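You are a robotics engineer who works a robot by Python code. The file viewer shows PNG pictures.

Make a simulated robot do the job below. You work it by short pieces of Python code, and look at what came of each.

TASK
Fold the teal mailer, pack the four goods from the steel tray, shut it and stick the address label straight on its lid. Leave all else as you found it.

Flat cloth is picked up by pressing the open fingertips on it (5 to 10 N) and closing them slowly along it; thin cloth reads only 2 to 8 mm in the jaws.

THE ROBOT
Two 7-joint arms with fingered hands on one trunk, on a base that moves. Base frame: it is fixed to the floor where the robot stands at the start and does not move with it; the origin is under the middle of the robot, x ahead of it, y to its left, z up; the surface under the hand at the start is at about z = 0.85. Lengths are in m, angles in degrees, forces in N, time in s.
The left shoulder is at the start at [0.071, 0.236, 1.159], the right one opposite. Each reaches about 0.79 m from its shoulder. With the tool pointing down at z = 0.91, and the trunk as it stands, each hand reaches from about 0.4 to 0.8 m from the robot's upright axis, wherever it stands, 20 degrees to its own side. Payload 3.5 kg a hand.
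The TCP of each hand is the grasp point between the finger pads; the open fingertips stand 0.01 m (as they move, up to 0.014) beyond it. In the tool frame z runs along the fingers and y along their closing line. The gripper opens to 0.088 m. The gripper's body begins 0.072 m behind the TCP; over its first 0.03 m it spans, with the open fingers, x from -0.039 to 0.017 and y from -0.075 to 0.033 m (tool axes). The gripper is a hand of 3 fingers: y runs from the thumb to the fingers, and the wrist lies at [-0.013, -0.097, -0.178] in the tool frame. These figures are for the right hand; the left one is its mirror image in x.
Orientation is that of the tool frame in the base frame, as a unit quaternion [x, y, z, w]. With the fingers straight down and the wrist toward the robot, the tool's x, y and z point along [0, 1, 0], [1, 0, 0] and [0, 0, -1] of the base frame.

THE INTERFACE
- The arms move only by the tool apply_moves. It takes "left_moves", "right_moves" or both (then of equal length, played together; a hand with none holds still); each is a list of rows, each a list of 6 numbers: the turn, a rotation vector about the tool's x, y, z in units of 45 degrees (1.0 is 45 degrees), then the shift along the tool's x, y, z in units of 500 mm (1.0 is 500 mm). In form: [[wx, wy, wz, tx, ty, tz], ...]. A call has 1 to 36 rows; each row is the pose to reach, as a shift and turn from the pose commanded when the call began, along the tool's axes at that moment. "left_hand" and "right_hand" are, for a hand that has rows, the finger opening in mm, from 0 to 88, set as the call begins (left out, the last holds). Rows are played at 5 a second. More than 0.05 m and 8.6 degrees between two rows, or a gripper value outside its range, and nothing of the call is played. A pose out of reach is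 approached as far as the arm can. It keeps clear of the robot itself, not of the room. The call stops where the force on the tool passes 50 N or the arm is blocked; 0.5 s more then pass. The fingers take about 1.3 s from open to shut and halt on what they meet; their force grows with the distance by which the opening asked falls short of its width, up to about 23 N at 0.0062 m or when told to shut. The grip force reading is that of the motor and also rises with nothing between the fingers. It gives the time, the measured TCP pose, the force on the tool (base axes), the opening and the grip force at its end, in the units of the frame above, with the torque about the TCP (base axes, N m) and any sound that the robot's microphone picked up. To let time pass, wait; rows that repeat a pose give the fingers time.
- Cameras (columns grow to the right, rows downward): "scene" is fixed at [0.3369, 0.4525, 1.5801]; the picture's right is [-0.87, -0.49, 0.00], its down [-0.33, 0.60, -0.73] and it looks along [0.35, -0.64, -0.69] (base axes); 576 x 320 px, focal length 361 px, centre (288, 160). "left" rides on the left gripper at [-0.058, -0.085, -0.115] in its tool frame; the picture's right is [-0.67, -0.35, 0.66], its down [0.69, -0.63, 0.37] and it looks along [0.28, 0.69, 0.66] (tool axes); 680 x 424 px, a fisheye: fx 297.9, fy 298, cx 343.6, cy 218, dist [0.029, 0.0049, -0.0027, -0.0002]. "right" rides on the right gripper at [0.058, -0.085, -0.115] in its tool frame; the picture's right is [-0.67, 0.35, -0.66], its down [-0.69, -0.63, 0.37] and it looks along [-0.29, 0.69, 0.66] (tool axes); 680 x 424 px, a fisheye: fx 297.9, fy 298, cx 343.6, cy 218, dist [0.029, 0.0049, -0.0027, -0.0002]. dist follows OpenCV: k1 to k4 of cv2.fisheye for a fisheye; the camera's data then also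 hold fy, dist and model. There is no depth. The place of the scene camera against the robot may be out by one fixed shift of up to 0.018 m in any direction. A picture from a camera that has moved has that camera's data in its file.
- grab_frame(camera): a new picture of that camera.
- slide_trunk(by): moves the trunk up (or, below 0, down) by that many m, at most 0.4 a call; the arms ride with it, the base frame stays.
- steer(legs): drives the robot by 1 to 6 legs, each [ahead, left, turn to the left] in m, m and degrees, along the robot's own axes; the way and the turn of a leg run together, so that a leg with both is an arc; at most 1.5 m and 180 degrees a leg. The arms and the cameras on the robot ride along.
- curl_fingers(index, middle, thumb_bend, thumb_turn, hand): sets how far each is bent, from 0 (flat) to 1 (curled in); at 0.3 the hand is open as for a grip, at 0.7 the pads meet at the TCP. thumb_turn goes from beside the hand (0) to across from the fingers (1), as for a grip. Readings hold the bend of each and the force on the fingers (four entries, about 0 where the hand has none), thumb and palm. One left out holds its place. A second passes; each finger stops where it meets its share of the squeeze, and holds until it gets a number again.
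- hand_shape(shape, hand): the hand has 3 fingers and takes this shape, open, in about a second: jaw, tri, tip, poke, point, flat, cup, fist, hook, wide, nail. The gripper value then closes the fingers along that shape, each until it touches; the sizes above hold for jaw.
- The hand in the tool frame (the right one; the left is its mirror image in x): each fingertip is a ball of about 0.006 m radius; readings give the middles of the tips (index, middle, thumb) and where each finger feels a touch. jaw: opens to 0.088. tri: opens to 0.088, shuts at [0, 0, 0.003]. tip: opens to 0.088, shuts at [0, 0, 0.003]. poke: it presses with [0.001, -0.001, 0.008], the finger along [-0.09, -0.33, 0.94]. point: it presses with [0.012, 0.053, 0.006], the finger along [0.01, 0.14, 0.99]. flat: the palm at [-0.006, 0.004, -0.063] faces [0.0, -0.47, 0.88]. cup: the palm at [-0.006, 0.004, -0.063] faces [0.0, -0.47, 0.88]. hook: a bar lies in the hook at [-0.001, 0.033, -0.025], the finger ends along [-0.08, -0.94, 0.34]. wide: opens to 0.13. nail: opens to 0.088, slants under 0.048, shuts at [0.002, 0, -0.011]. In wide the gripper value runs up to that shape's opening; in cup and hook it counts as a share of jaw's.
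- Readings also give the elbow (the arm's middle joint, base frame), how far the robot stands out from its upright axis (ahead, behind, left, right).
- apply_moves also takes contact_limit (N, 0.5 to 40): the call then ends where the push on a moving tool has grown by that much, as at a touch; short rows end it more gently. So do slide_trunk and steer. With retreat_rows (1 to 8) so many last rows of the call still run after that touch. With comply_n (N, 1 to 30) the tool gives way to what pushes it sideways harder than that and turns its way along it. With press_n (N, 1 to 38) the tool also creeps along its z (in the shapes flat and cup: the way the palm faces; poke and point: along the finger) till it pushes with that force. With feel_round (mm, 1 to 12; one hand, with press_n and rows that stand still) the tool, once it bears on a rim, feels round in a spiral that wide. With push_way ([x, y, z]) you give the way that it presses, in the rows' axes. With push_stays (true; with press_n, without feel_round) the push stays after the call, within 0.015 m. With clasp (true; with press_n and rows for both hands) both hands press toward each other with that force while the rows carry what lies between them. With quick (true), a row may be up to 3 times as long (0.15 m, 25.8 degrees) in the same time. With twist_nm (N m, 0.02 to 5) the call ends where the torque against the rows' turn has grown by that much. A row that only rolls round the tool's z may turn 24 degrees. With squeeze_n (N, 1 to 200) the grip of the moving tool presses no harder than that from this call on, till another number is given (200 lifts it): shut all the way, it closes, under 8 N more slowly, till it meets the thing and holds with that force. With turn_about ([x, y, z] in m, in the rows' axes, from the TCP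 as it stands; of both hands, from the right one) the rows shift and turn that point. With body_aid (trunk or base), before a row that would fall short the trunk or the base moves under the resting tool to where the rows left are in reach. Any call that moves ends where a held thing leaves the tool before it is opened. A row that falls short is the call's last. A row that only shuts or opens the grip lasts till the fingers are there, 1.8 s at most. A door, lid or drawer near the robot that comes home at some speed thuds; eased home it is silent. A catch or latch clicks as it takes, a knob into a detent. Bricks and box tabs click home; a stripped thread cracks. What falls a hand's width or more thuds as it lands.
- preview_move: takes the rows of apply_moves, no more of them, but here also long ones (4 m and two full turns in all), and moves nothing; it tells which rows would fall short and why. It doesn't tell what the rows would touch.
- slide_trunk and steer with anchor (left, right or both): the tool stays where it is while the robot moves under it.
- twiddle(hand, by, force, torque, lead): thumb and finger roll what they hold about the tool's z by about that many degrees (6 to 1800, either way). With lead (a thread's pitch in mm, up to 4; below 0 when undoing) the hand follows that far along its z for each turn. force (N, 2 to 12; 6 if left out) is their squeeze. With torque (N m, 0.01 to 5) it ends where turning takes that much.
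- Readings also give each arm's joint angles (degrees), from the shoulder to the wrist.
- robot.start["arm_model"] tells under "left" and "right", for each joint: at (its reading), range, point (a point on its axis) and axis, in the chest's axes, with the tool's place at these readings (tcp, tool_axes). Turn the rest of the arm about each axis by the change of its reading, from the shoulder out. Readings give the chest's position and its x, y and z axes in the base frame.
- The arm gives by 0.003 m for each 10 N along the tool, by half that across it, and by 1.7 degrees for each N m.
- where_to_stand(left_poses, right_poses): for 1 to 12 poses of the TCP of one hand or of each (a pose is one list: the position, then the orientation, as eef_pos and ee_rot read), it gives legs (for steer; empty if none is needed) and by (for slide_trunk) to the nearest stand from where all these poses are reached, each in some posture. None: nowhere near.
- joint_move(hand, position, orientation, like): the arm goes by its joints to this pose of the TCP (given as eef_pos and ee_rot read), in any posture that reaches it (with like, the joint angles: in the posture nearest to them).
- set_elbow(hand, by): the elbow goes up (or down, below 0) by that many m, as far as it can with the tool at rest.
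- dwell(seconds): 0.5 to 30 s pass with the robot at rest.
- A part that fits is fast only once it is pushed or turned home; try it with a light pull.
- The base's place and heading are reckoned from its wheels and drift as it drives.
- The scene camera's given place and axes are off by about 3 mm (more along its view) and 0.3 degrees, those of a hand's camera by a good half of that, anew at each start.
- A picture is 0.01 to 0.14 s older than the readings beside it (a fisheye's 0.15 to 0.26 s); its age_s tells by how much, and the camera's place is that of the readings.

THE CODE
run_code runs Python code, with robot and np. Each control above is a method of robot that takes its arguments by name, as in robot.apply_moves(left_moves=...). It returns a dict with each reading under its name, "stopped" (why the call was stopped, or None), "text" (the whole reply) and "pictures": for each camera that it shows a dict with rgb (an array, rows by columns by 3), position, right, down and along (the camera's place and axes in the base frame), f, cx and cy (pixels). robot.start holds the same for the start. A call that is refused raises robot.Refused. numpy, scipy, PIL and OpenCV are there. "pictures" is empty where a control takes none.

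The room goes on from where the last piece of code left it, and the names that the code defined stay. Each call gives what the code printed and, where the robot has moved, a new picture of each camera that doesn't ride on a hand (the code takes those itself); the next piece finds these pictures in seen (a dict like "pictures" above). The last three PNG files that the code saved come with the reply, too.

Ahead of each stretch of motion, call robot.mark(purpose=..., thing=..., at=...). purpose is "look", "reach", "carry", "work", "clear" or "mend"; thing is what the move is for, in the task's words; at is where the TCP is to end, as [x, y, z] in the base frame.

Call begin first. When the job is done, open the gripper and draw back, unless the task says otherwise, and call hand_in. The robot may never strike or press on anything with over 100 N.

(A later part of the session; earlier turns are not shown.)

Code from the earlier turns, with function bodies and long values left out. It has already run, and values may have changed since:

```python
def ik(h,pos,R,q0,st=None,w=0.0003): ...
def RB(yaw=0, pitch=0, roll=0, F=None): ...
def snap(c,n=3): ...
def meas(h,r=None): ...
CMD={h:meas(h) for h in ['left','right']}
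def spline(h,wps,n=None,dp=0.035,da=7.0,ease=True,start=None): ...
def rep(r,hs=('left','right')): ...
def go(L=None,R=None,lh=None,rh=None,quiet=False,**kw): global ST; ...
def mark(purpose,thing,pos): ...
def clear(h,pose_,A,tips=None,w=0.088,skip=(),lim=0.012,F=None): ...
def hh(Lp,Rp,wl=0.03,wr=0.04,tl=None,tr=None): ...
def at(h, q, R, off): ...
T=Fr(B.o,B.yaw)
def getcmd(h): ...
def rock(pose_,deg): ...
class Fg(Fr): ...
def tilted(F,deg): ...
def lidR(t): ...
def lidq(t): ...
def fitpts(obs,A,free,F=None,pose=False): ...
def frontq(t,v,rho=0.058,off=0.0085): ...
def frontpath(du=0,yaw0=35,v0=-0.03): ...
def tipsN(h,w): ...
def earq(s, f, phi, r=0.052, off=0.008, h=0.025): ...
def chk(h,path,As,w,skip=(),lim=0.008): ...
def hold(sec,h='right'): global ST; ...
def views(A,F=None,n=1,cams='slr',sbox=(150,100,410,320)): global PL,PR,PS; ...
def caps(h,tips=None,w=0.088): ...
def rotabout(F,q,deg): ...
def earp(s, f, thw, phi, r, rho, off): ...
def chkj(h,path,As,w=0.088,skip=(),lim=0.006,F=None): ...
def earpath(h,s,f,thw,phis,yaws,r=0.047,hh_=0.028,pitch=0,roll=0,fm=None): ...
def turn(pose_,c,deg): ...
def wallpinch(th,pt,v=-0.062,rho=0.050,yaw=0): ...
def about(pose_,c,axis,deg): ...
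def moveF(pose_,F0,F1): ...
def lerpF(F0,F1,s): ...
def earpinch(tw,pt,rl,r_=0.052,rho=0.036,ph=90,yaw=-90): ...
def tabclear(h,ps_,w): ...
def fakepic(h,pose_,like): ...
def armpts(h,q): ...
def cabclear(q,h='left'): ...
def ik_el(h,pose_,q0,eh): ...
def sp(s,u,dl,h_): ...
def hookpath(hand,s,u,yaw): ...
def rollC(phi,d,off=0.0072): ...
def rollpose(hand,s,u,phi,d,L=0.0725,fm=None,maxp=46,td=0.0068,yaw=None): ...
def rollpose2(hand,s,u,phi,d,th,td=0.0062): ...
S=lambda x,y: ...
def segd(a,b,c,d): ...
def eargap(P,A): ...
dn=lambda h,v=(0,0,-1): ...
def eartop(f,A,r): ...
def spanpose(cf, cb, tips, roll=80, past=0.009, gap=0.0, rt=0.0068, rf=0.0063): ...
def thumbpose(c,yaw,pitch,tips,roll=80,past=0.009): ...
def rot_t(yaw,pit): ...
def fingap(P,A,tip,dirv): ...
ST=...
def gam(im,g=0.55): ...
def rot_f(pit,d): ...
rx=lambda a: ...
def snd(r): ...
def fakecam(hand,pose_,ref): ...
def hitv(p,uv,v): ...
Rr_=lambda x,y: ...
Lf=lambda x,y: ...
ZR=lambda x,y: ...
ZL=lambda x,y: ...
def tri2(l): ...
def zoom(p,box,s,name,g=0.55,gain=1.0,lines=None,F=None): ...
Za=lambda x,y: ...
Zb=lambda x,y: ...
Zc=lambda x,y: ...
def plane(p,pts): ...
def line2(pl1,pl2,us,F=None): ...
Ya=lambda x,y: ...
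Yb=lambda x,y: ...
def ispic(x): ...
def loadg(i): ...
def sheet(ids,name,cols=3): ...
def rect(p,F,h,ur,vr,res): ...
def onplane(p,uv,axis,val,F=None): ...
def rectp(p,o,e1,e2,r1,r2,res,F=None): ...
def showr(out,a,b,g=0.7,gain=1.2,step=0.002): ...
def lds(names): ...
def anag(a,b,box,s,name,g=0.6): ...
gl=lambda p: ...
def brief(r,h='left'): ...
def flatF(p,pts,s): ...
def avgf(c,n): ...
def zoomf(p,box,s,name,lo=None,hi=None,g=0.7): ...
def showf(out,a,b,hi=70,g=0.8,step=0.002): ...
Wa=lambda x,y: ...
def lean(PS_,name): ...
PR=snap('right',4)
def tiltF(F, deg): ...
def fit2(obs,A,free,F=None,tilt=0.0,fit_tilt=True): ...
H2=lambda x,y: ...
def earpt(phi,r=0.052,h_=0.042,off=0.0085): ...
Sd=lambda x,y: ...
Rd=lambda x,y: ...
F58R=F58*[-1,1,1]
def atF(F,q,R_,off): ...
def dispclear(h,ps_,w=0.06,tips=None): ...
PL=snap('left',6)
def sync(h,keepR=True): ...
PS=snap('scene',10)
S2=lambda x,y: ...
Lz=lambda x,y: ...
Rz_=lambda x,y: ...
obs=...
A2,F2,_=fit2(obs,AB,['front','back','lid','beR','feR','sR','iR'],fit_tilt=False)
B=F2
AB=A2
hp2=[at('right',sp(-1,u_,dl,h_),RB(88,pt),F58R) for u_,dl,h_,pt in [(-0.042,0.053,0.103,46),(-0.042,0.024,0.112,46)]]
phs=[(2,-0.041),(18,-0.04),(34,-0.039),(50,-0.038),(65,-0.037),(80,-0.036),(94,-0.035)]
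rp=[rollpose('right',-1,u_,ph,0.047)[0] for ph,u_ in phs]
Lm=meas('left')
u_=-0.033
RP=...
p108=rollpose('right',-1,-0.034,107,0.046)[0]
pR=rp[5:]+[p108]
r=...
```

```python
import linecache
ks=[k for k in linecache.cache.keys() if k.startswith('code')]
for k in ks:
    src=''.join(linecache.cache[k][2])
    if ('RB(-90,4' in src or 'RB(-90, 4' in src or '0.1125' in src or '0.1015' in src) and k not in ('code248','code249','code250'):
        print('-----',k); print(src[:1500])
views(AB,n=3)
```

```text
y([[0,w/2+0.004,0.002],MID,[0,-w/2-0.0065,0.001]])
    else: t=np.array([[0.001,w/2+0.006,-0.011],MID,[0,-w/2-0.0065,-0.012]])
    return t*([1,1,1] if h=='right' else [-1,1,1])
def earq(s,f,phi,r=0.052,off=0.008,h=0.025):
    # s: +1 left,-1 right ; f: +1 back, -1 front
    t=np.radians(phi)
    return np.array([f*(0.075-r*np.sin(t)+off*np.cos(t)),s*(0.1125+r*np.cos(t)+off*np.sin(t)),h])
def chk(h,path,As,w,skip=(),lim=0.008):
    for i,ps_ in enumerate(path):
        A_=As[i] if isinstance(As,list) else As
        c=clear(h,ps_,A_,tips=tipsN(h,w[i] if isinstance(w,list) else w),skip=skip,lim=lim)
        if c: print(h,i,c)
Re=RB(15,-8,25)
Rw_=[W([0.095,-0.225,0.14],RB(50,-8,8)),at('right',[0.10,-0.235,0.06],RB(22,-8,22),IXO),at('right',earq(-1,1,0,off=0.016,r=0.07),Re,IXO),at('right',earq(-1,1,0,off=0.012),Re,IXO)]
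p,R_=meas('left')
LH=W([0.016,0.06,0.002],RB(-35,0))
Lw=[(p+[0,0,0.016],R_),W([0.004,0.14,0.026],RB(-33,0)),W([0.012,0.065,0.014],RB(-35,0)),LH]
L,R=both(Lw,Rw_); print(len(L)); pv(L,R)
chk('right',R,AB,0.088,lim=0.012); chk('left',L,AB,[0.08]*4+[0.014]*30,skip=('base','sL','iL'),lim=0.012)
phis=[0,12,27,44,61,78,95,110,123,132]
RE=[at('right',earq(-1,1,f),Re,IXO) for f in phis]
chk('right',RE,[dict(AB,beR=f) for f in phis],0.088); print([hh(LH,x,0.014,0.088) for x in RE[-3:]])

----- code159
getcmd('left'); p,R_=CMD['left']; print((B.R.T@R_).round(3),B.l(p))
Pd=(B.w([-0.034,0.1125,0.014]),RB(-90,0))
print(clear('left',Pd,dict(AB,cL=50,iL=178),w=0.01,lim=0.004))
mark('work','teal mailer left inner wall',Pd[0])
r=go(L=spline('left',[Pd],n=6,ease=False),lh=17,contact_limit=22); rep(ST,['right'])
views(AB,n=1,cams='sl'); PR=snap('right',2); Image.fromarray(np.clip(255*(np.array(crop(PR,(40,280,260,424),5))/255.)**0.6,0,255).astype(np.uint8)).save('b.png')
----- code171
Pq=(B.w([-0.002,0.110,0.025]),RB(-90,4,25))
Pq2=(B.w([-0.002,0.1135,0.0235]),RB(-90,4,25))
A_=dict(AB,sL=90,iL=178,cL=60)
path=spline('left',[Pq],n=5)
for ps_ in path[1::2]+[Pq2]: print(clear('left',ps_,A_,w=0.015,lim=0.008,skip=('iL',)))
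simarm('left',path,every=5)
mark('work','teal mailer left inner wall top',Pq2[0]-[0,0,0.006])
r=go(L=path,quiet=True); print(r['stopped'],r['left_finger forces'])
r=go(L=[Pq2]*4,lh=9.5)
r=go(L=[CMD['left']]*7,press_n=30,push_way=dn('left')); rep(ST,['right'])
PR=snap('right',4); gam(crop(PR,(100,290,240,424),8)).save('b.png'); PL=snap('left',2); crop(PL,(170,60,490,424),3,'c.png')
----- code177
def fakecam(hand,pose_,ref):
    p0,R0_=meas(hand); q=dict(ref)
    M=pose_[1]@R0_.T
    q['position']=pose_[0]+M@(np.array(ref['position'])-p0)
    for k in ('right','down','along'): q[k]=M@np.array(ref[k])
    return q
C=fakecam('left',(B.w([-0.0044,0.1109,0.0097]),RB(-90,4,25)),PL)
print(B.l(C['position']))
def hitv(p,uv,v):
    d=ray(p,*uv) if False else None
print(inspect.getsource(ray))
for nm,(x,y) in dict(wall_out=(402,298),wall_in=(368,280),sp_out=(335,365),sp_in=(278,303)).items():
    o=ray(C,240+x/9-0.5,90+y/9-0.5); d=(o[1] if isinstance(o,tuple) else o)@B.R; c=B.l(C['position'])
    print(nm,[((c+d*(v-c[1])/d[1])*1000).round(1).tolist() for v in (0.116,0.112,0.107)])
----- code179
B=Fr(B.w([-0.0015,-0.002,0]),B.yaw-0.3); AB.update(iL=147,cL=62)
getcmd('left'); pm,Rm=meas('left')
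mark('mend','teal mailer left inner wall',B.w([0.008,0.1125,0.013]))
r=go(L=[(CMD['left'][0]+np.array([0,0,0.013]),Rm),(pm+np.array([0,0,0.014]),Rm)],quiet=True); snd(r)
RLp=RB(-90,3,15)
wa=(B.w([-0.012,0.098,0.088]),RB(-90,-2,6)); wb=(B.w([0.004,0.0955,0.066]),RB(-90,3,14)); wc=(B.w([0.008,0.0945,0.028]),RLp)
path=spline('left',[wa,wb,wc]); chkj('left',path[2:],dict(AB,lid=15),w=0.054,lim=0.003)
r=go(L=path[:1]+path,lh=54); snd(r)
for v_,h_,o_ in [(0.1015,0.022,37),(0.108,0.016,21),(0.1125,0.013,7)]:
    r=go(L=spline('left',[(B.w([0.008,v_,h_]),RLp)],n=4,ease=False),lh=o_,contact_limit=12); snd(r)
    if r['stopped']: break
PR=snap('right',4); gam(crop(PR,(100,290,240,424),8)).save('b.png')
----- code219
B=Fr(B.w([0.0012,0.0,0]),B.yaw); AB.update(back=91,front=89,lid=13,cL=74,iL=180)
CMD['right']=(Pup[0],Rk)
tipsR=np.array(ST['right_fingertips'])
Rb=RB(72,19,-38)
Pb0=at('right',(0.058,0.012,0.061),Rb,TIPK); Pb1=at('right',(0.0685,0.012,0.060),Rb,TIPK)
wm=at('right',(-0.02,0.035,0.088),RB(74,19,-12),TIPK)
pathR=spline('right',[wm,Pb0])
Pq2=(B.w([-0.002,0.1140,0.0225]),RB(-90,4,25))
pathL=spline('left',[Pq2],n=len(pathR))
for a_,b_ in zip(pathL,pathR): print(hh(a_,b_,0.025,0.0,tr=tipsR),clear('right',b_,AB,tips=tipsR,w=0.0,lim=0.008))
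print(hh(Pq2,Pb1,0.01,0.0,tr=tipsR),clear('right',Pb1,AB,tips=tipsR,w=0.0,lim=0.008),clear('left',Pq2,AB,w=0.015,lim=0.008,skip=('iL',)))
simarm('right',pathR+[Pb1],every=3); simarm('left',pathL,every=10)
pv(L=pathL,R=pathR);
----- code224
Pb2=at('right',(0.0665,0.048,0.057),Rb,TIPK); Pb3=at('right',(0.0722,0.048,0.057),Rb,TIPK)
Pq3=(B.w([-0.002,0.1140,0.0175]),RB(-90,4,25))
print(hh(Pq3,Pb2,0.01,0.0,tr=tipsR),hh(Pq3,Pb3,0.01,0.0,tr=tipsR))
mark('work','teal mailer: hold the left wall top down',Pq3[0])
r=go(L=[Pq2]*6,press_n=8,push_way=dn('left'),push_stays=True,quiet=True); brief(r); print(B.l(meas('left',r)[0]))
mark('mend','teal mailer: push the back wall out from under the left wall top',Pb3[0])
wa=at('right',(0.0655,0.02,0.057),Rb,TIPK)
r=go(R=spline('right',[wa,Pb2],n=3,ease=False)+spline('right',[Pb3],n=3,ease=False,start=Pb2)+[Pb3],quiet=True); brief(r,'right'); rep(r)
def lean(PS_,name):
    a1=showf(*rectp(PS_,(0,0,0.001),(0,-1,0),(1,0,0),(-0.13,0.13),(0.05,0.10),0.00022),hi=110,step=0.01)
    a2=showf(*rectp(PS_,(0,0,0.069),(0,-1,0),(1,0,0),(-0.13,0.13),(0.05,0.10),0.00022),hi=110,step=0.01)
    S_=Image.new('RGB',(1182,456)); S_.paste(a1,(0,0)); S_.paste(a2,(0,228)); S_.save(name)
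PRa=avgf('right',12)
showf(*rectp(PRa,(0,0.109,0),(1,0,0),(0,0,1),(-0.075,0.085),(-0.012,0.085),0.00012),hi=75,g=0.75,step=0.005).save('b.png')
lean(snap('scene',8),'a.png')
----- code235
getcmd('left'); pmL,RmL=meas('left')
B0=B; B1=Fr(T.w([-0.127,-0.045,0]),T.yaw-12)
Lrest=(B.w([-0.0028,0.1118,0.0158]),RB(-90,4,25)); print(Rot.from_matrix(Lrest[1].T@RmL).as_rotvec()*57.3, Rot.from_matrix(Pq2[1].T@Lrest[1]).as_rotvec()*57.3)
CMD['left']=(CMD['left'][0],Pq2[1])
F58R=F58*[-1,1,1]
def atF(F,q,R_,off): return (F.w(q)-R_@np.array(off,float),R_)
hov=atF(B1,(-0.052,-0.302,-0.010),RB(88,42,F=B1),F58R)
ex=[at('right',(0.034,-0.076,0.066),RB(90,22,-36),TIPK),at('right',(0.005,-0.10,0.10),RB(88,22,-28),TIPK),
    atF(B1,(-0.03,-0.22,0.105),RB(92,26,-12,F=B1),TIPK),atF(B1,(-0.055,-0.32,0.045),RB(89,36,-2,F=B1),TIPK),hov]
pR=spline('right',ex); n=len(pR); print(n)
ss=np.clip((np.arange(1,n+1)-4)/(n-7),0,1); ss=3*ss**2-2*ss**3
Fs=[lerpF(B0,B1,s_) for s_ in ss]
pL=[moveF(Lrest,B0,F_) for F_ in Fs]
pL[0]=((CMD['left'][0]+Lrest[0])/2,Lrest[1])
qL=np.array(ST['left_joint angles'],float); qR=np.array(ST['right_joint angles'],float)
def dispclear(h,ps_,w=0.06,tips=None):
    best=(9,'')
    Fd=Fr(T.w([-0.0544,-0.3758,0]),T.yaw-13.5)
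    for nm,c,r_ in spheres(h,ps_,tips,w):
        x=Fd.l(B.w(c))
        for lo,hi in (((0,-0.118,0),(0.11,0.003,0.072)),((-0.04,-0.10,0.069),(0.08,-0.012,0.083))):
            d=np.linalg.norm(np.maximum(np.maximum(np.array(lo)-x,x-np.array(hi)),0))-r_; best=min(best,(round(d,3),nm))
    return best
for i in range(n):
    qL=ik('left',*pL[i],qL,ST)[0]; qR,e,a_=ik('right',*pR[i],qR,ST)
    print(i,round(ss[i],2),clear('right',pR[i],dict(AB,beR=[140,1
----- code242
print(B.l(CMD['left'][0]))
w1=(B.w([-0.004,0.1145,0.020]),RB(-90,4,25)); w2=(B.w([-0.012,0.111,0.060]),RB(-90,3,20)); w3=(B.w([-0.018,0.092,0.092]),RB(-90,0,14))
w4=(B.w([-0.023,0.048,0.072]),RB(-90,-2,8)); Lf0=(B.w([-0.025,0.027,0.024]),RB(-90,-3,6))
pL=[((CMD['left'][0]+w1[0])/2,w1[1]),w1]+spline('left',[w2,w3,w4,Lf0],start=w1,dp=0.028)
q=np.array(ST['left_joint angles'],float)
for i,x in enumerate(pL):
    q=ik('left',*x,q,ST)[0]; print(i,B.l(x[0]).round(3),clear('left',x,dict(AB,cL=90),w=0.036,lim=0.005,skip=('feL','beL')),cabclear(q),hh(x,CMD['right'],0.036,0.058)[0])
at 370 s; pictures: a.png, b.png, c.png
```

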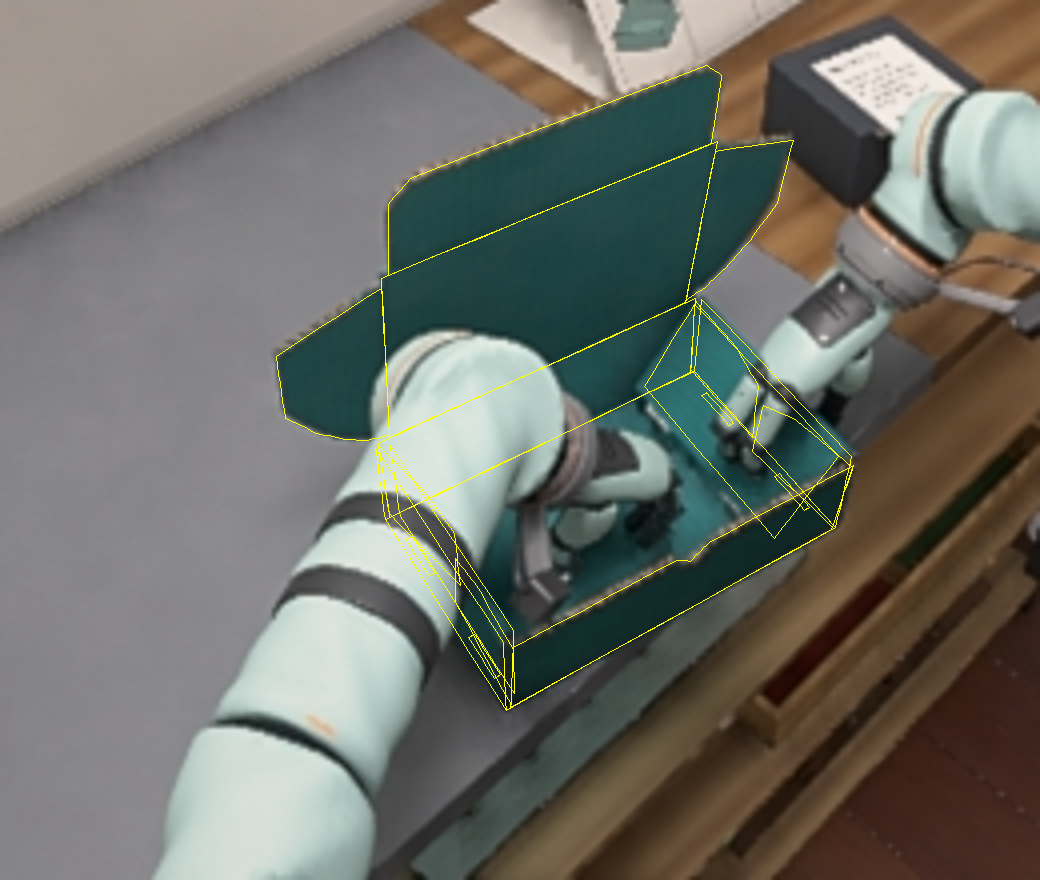

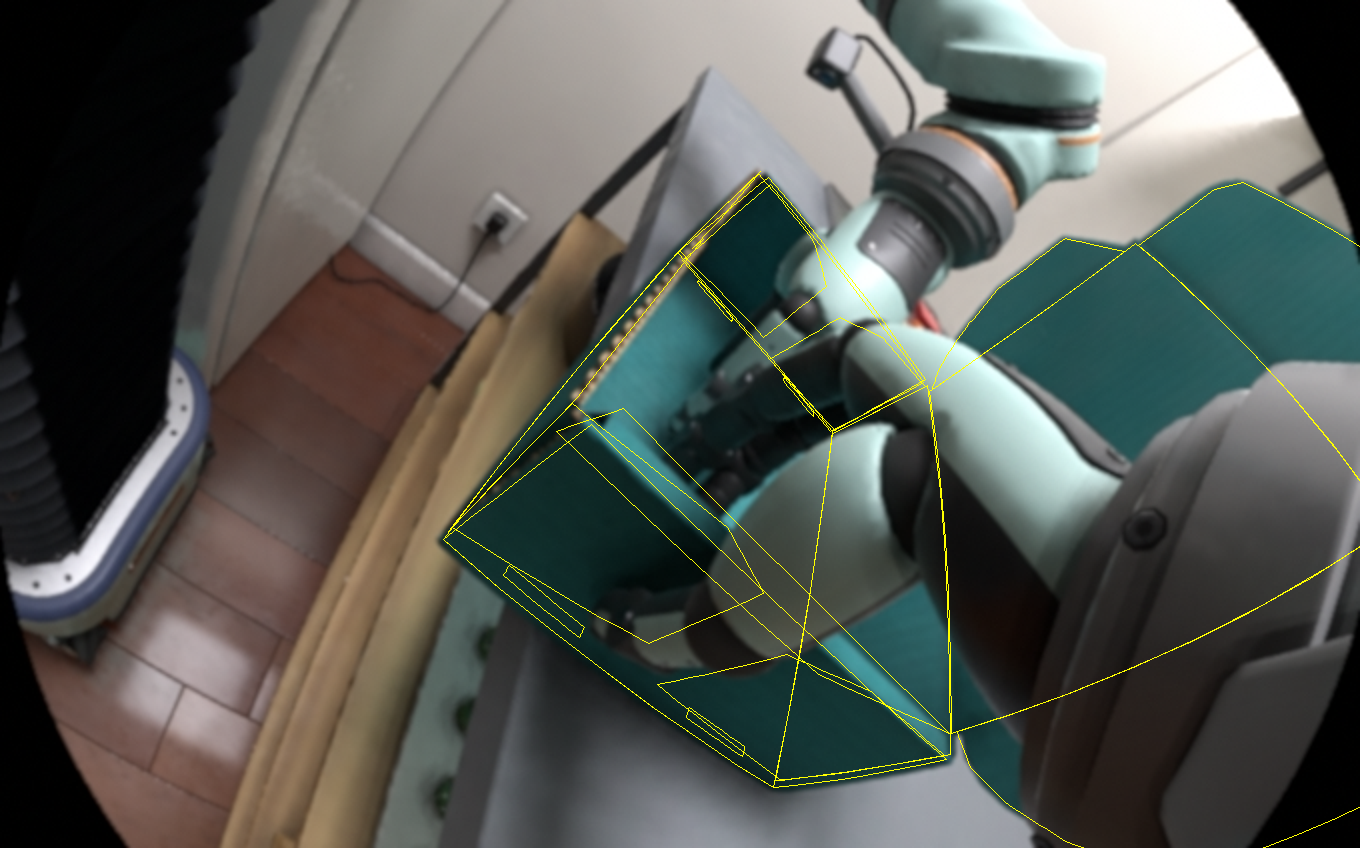

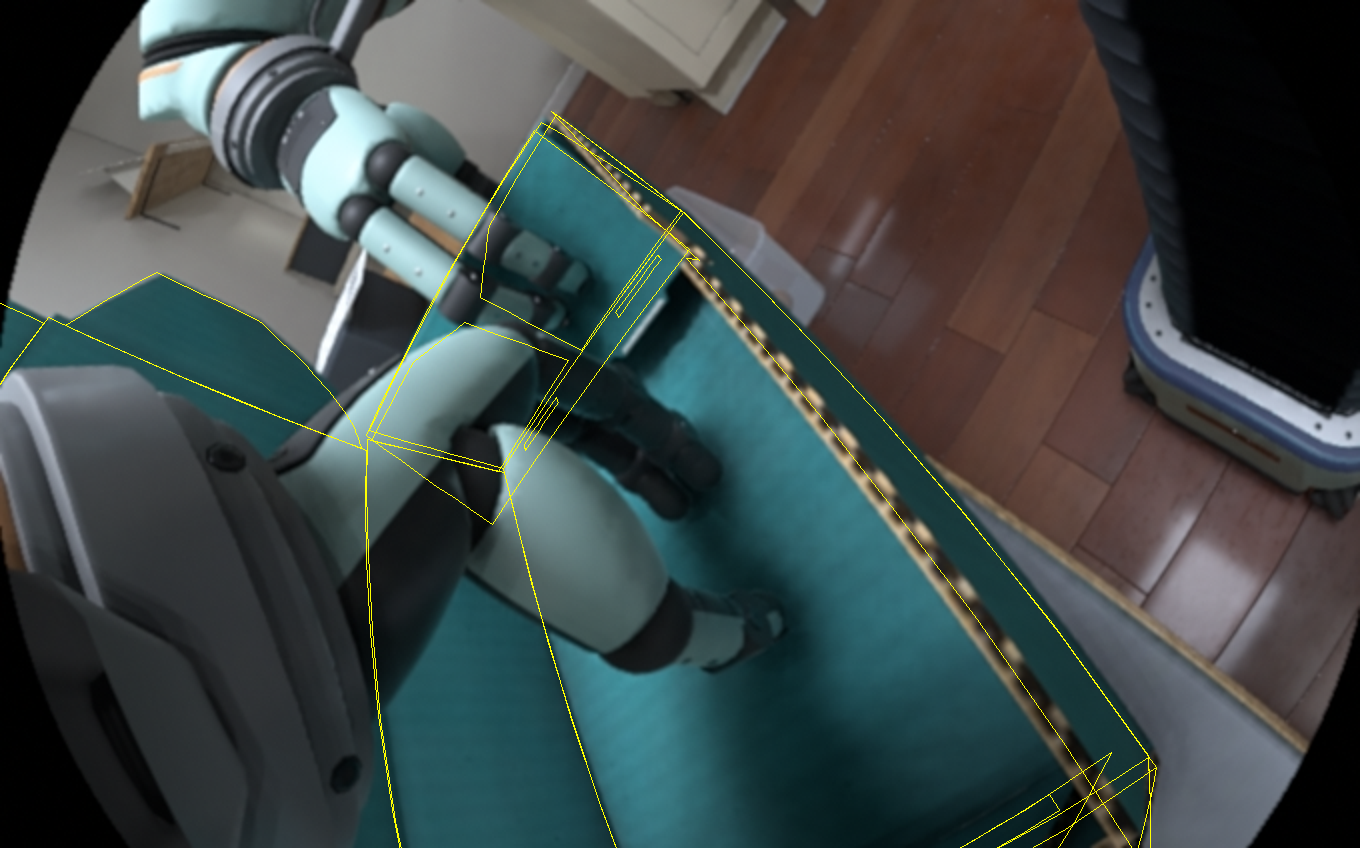

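```python
print(B.l(CMD['right'][0]), B.l(meas('right')[0]))
steps=[(-0.032,-0.1020,0.030,RB(90,6,-3),34),(-0.028,-0.1045,0.022,RB(90,4,-8),30),(-0.022,-0.109,0.016,RB(90,3,-12),18),(-0.016,-0.1125,0.014,RB(90,3,-15),7)]
q=np.array(ST['right_joint angles'],float)
Lm=meas('left')
for u_,v_,h_,R_,o_ in steps+[(0.002,-0.114,0.0225,RB(90,4,-25),8),(0.002,-0.114,0.012,RB(90,4,-25),8)]:
    P=(B.w([u_,v_,h_]),R_)
    q,e,a_=ik('right',*P,q,ST)
    print(np.round(q),round(e,4),dispclear('right',P,o_/1000),clear('right',P,dict(AB,iR=178),w=o_/1000,lim=0.006,skip=('iR',)),hh(Lm,P,0.036,o_/1000))
    print('  palm',B.l(P[0]+R_@np.array([-0.006,0.004,-0.063])).round(4),'wrist',T.l(P[0]+R_@np.array([-0.013,-0.097,-0.178])).round(3))
print(ST['text'])
```

```text
[-0.034      -0.09973318  0.0395309 ] [-0.03343588 -0.09951773  0.0417    ]
[ 37.  47. -25. 108. 103. -82. -12.] 0.0 (np.float64(0.146), 'wrist') {'sR/thtip': 3} (30, 'f0a', 'f0b')
  palm [-0.0293 -0.1046  0.0933] wrist [-0.205 -0.243  0.197]
[ 35.  47. -26. 110.  96. -81. -12.] 0.0 (np.float64(0.153), 'wrist') {'sR/tha': 5, 'sR/thtip': 4} (31, 'f0a', 'f0a')
  palm [-0.0308 -0.1049  0.0853] wrist [-0.216 -0.237  0.193]
[ 34.  47. -25. 111.  91. -80. -14.] 0.0 (np.float64(0.154), 'wrist') {'feR/f0tip': 6, 'feR/f1tip': 3, 'sR/tha': 5, 'sR/thtip': 2} (36, 'f0a', 'f0a')
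  palm [-0.0292 -0.1083  0.079 ] wrist [-0.222 -0.237  0.187]
[ 32.  46. -24. 112.  88. -78. -16.] 0.0 (np.float64(0.153), 'wrist') {'base/f0tip': 4, 'feR/f0tip': -4, 'feR/f1b': 3, 'feR/f1tip': -6, 'feR/palm': 5, 'sR/thtip': 0, 'sR/palm': 6} (43, 'f0a', 'f0a')
  palm [-0.0265 -0.1118  0.0765] wrist [-0.226 -0.239  0.184]
[ 29.  45. -22. 114.  79. -73. -21.] 0.0 (np.float64(0.16), 'wrist') {'feR/f0b': 3, 'feR/f0tip': -2, 'beR/f0tip': 4, 'beR/f1tip': 1, 'sR/f0tip': 6, 'sR/f1tip': 5, 'sR/thtip': 2} (45, 'f1a', 'f0a')
  palm [-0.0192 -0.1142  0.0823] wrist [-0.239 -0.24   0.182]
[ 28.  44. -22. 113.  78. -72. -23.] 0.0 (np.float64(0.155), 'wrist') {'base/f0tip': 2, 'feR/f0a': 4, 'feR/f0b': 3, 'feR/f0tip': -3, 'feR/f1a': 6, 'feR/palm': 0, 'beR/f0tip': 3, 'beR/f1tip': 1, 'sR/f0tip': 6, 'sR/f1tip': 5, 'sR/thtip': 2, 'sR/palm': -1} (46, 'f0a', 'f0a')
  palm [-0.0192 -0.1142  0.0718] wrist [-0.239 -0.24   0.172]
time: 369.4
left_eef_pos: [0.5486, 0.0168, 0.866]
left_ee_rot: [0.967, -0.248, 0.057, -0.005]
left_force: [2.3, 0.7, 12.3]
left_still pressing with: 12
left_ft_torque: [-0.2, 0.18, 0.04]
left_gripper_width: 0.0365
left_grip_force: 0.1
left_shape: jaw
left_bend: [0.54, 0.54, 0.52, 1.0]
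left_finger forces: [12.9, 0.1, 0.0, 0.0, 0.0, 0.0]
left_fingertips: [[-0.0049, 0.0246, 0.0035], [0.0091, 0.0244, 0.0035], [-0.0004, -0.0249, 0.0024]]
left_touch: [[-0.0093, 0.0246, 0.01], -, -]
left_joint angles: [75.8, 30.1, -67.8, 79.1, 113.0, -67.2, -30.7]
left_elbow: [0.5025, 0.3754, 1.075]
right_eef_pos: [0.4816, -0.0785, 0.8937]
right_ee_rot: [0.252, 0.966, 0.062, 0.019]
right_force: [-0.9, -1.1, 1.8]
right_ft_torque: [-0.04, 0.03, 0.03]
right_gripper_width: 0.041
right_grip_force: 7.0
right_shape: jaw
right_bend: [0.52, 0.51, 0.52, 1.0]
right_finger forces: [1.8, 0.4, 0.1, 0.1, 3.9, 0.1]
right_fingertips: [[0.0058, 0.0258, 0.0037], [-0.0085, 0.0269, 0.0029], [0.0, -0.0239, 0.0032]]
right_touch: [[0.0043, 0.0228, 0.0058], [-0.01, 0.0236, 0.0057], [-0.0008, -0.0195, 0.003]]
right_joint angles: [38.1, 48.1, -25.3, 107.6, 106.9, -83.3, -10.3]
right_elbow: [0.1764, -0.2912, 0.9873]
right joints allow a turn about the tool's z of: [110.0, -230.0]
trunk travel left (down, up): [-0.229, 0.225]
robot x, y, heading: [0.0794, 0.189, -16.2]
stands out: [0.569, 0.251, 0.359, 0.512]
chest position: [0.0898, 0.1859, 1.1531]
chest axes: [[0.9514, -0.276, -0.1363], [0.2787, 0.9604, 0.0004], [0.1308, -0.0384, 0.9907]]
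stops so far: 2
at 370 s; pictures: none, as the robot has not moved
```

```python
steps=[(-0.032,-0.1025,0.028,RB(90,6,-3),33),(-0.028,-0.1065,0.019,RB(90,4,-8),24),(-0.022,-0.1105,0.015,RB(90,3,-13),13),(-0.018,-0.1125,0.014,RB(90,3,-15),6)]
mark('work','teal mailer right inner wall',B.w(steps[-1][:3]))
for u_,v_,h_,R_,o_ in steps:
    r=go(R=spline('right',[(B.w([u_,v_,h_]),R_)],n=3,ease=False),rh=o_,squeeze_n=10,contact_limit=12,quiet=True); brief(r,'right')
    if r['stopped']: break
rep(r); AB.update(iR=178)
views(AB,n=2)
```

```text
t 371.3 w 0.033 ff [1.8, 0.6, 0.0, 0.0, 0.9, 0.0] tips v [-0.0786 -0.0777 -0.1231] F [-0.3  0.5  3.4] | other F [ 2.5  1.7 13.2] stop None
t 372.4 w 0.0266 ff [6.6, 1.4, 0.0, 0.1, 8.6, 0.1] tips v [-0.0872 -0.0871 -0.1205] F [-6.  -3.4 10.4] | other F [ 1.7  2.1 11.4] stop None
t 373.5 w 0.0262 ff [9.7, 3.6, 0.1, 0.0, 7.1, 0.0] tips v [-0.0876 -0.0881 -0.1225] F [-8.3  4.1 14.5] | other F [ 3.   0.4 12.6] stop None
t 374.6 w 0.0273 ff [10.3, 4.0, 0.0, 0.0, 7.0, 0.0] tips v [-0.087  -0.0879 -0.1218] F [-11.7   4.7  14.5] | other F [ 3.8 -0.5 12.2] stop None
L tcp [-0.0232  0.0172  0.0124] err [-2.1  2.5  1. ] F [ 3.8 -0.5 12.2] w 0.0371 g 0.0 ff [12.3, 0.1, 0.1, 0.0, 0.0, 0.1] 
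   tips [[-0.0278, -0.0077, 0.0065], [-0.0135, -0.0069, 0.009], [-0.0236, 0.0422, 0.0109]] q [76, 30, -68, 79, 113, -67, -31] elb [-0.24  0.3   0.22]
R tcp [-0.0206 -0.1074  0.0214] err [-2.6  5.1  7.4] F [-11.7   4.7  14.5] w 0.0273 g 10.2 ff [10.3, 4.0, 0.0, 0.0, 7.0, 0.0] 
   tips [[-0.0256, -0.087, 0.0178], [-0.0124, -0.0879, 0.0229], [-0.0226, -0.1218, 0.0185]] q [32, 47, -24, 113, 89, -79, -15] elb [-0.22 -0.44  0.11]
t 374.6 | left_touch: [[-0.0081, 0.0286, 0.0108], -, -] | right_touch: [[0.0057, 0.0167, 0.0043], [-0.0089, 0.0148, 0.0029], [0.0028, -0.0113, 0.0013]] | right joints allow a turn about the tool's z of: [110.0, -230.0]
at 375 s; pictures: scene, a.png, b.png, c.png
```

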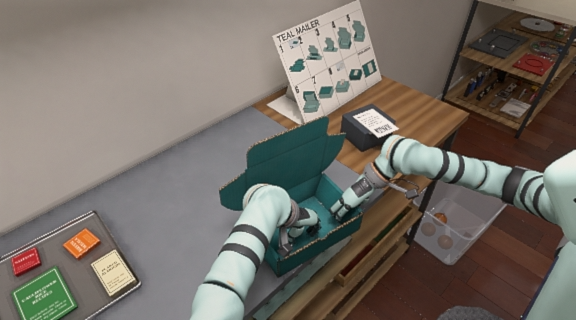

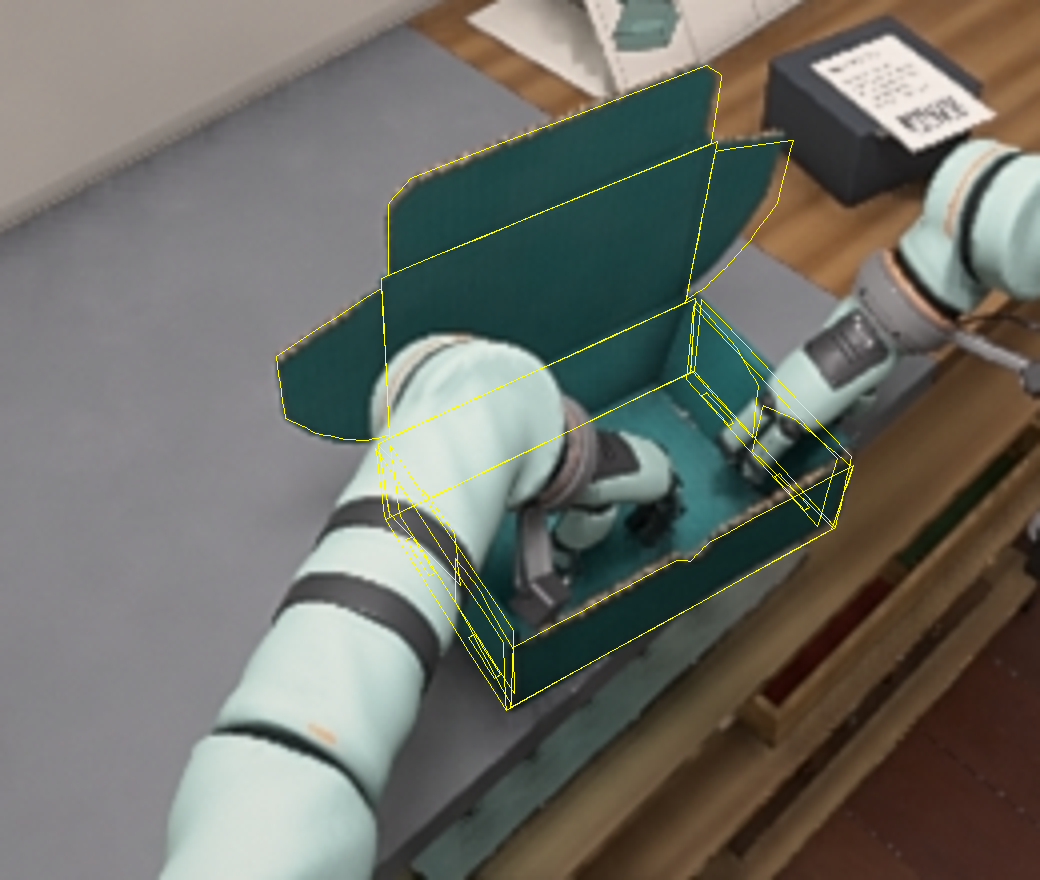

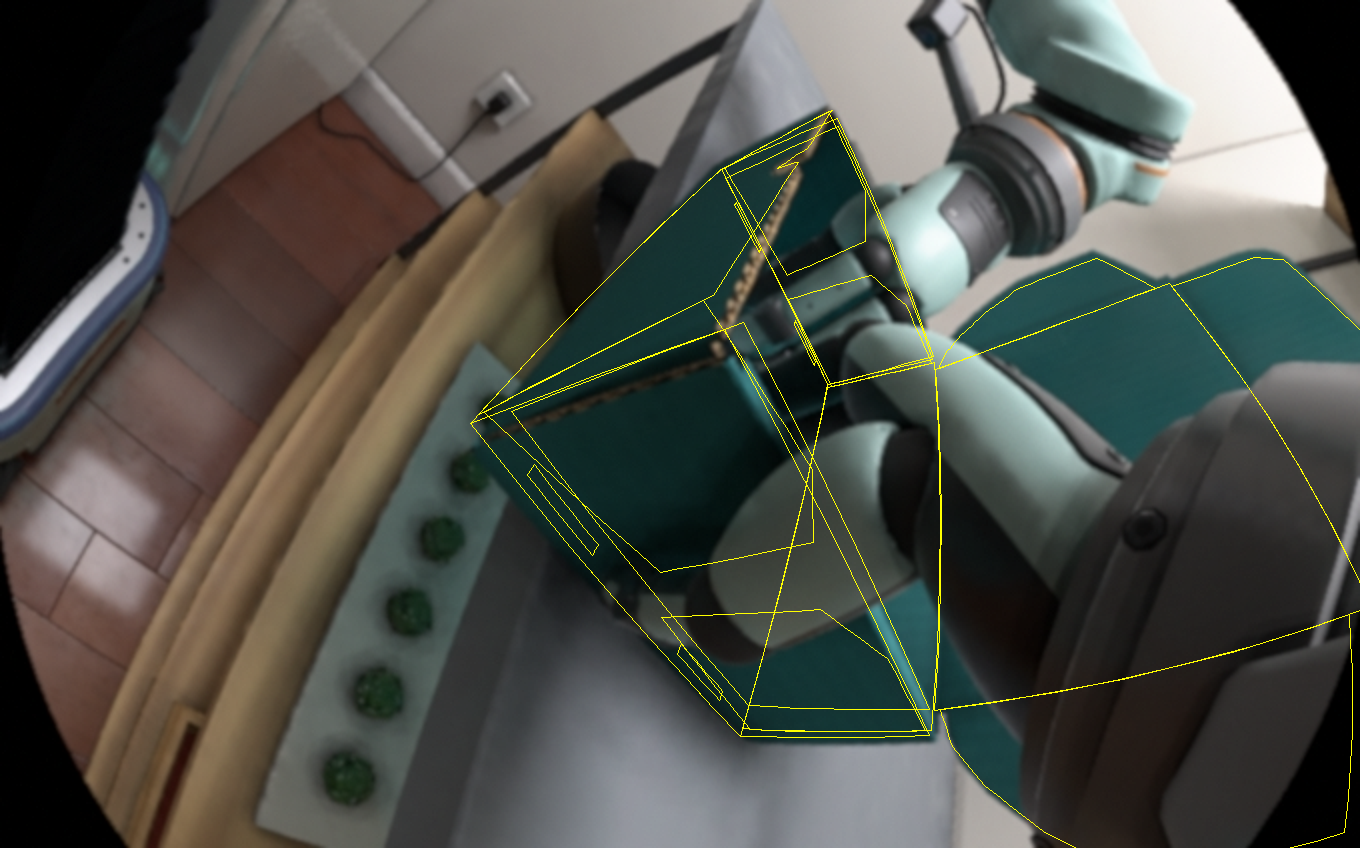

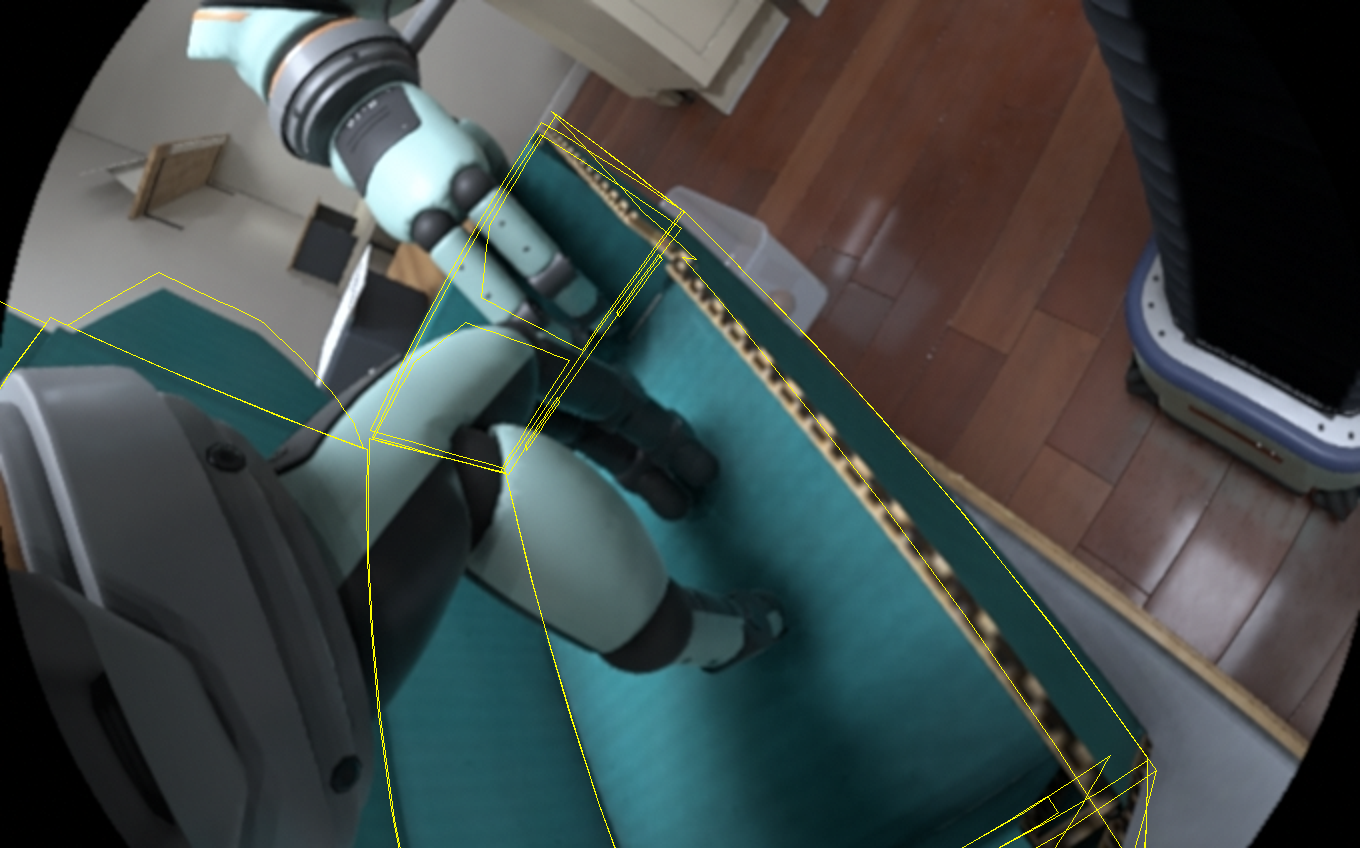

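```python
PS=snap('scene',8); PL=snap('left',6); PR=snap('right',6)
zoom(PS,(290,150,380,250),12,'a.png',g=0.6,gain=1.2)
zoom(PL,(220,40,400,200),7,'c.png',g=0.55,gain=1.2)
zoom(PR,(220,120,490,390),4.5,'b.png',g=0.5,gain=1.2)
```

```text
at 375 s; pictures: a.png, c.png, b.png
```

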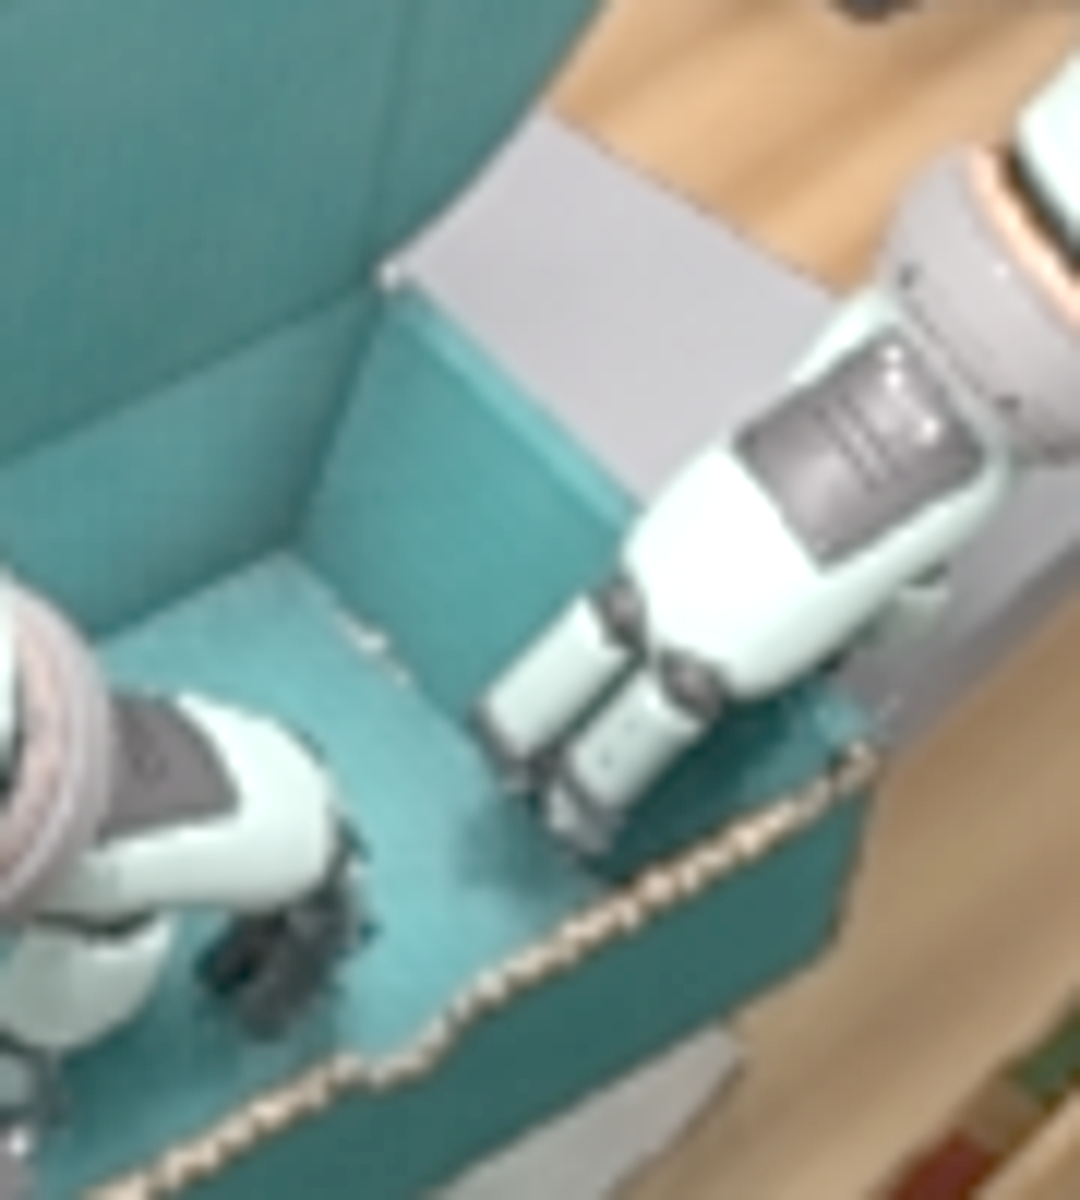

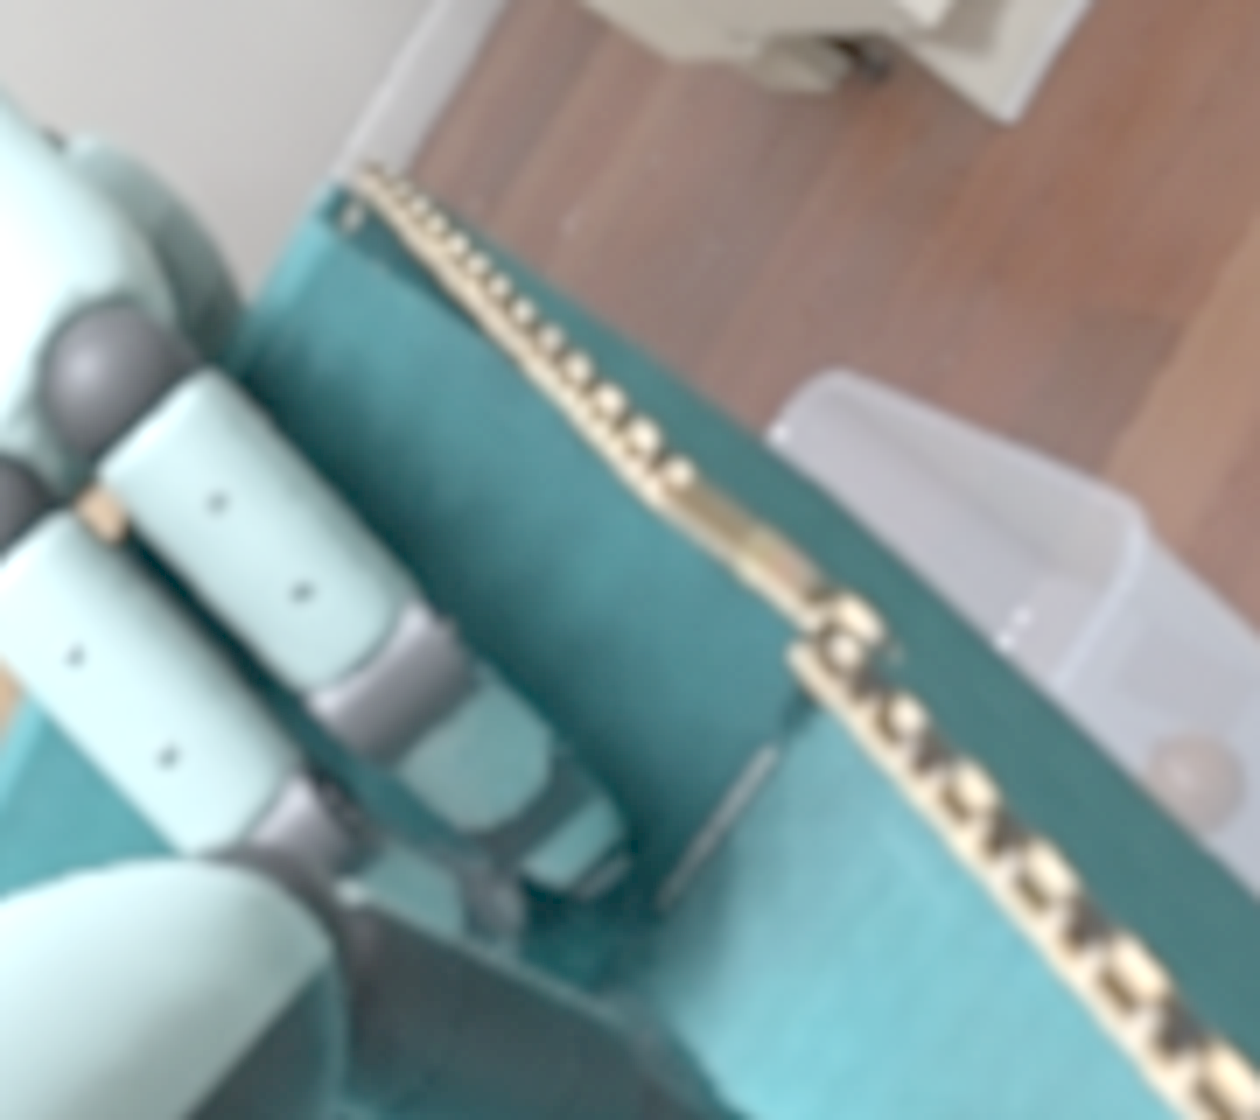

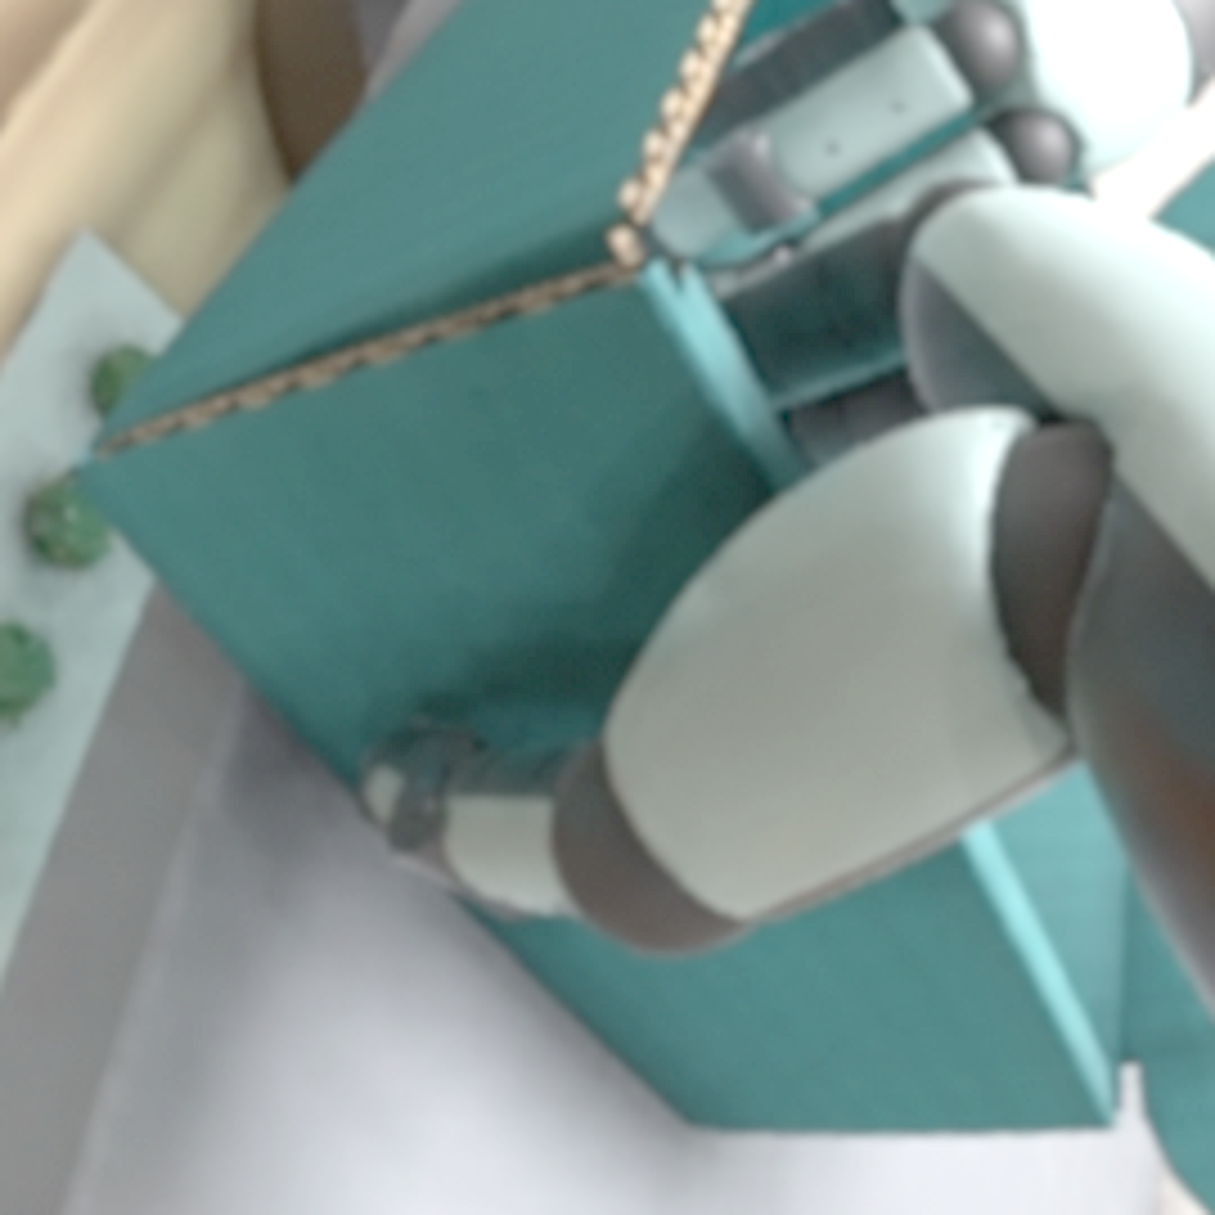

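```python
P1=(B.w([-0.021,-0.111,0.0235]),RB(90,3,-15))
P2=(B.w([-0.021,-0.1135,0.0240]),RB(90,3,-15))
mark('work','teal mailer right inner wall',P2[0])
r=go(R=spline('right',[P1],n=3,ease=False)+[P2]*3,rh=2,squeeze_n=10,quiet=True); brief(r,'right'); rep(r)
PS=snap('scene',4); PL=snap('left',4)
zoom(PS,(290,150,380,250),10,'a.png',g=0.6,gain=1.2)
zoom(PL,(220,40,400,200),6,'c.png',g=0.55,gain=1.2)
```

```text
t 375.9 w 0.0243 ff [6.2, 3.3, 0.0, 0.1, 4.6, 0.0] tips v [-0.0904 -0.0908 -0.1243] F [-2.1  5.8  0.4] | other F [ 0.4 -3.2 12. ] stop None
L tcp [-0.0216  0.0154  0.0123] err [-0.5  0.6  0.9] F [ 0.4 -3.2 12. ] w 0.0369 g 0.0 ff [11.3, 0.0, 0.0, 0.0, 0.0, 0.0] 
   tips [[-0.0268, -0.0099, 0.008], [-0.0119, -0.0088, 0.0089], [-0.022, 0.0403, 0.0108]] q [76, 30, -68, 80, 113, -67, -30] elb [-0.24  0.3   0.22]
R tcp [-0.0206 -0.111   0.0225] err [ 0.4  2.5 -1.5] F [-2.1  5.8  0.4] w 0.0243 g 10.1 ff [6.2, 3.3, 0.0, 0.1, 4.6, 0.0] 
   tips [[-0.024, -0.0904, 0.0184], [-0.0115, -0.0908, 0.0223], [-0.0213, -0.1243, 0.0191]] q [33, 48, -24, 115, 89, -80, -13] elb [-0.22 -0.44  0.12]
t 375.9 | left_touch: [[-0.0095, 0.0267, 0.0094], -, -] | right_touch: [[0.0067, 0.0168, 0.0047], [-0.0088, 0.0158, 0.0044], [0.0013, -0.0087, 0.0017]] | right joints allow a turn about the tool's z of: [120.0, -240.0]
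at 376 s; pictures: scene, a.png, c.png
```

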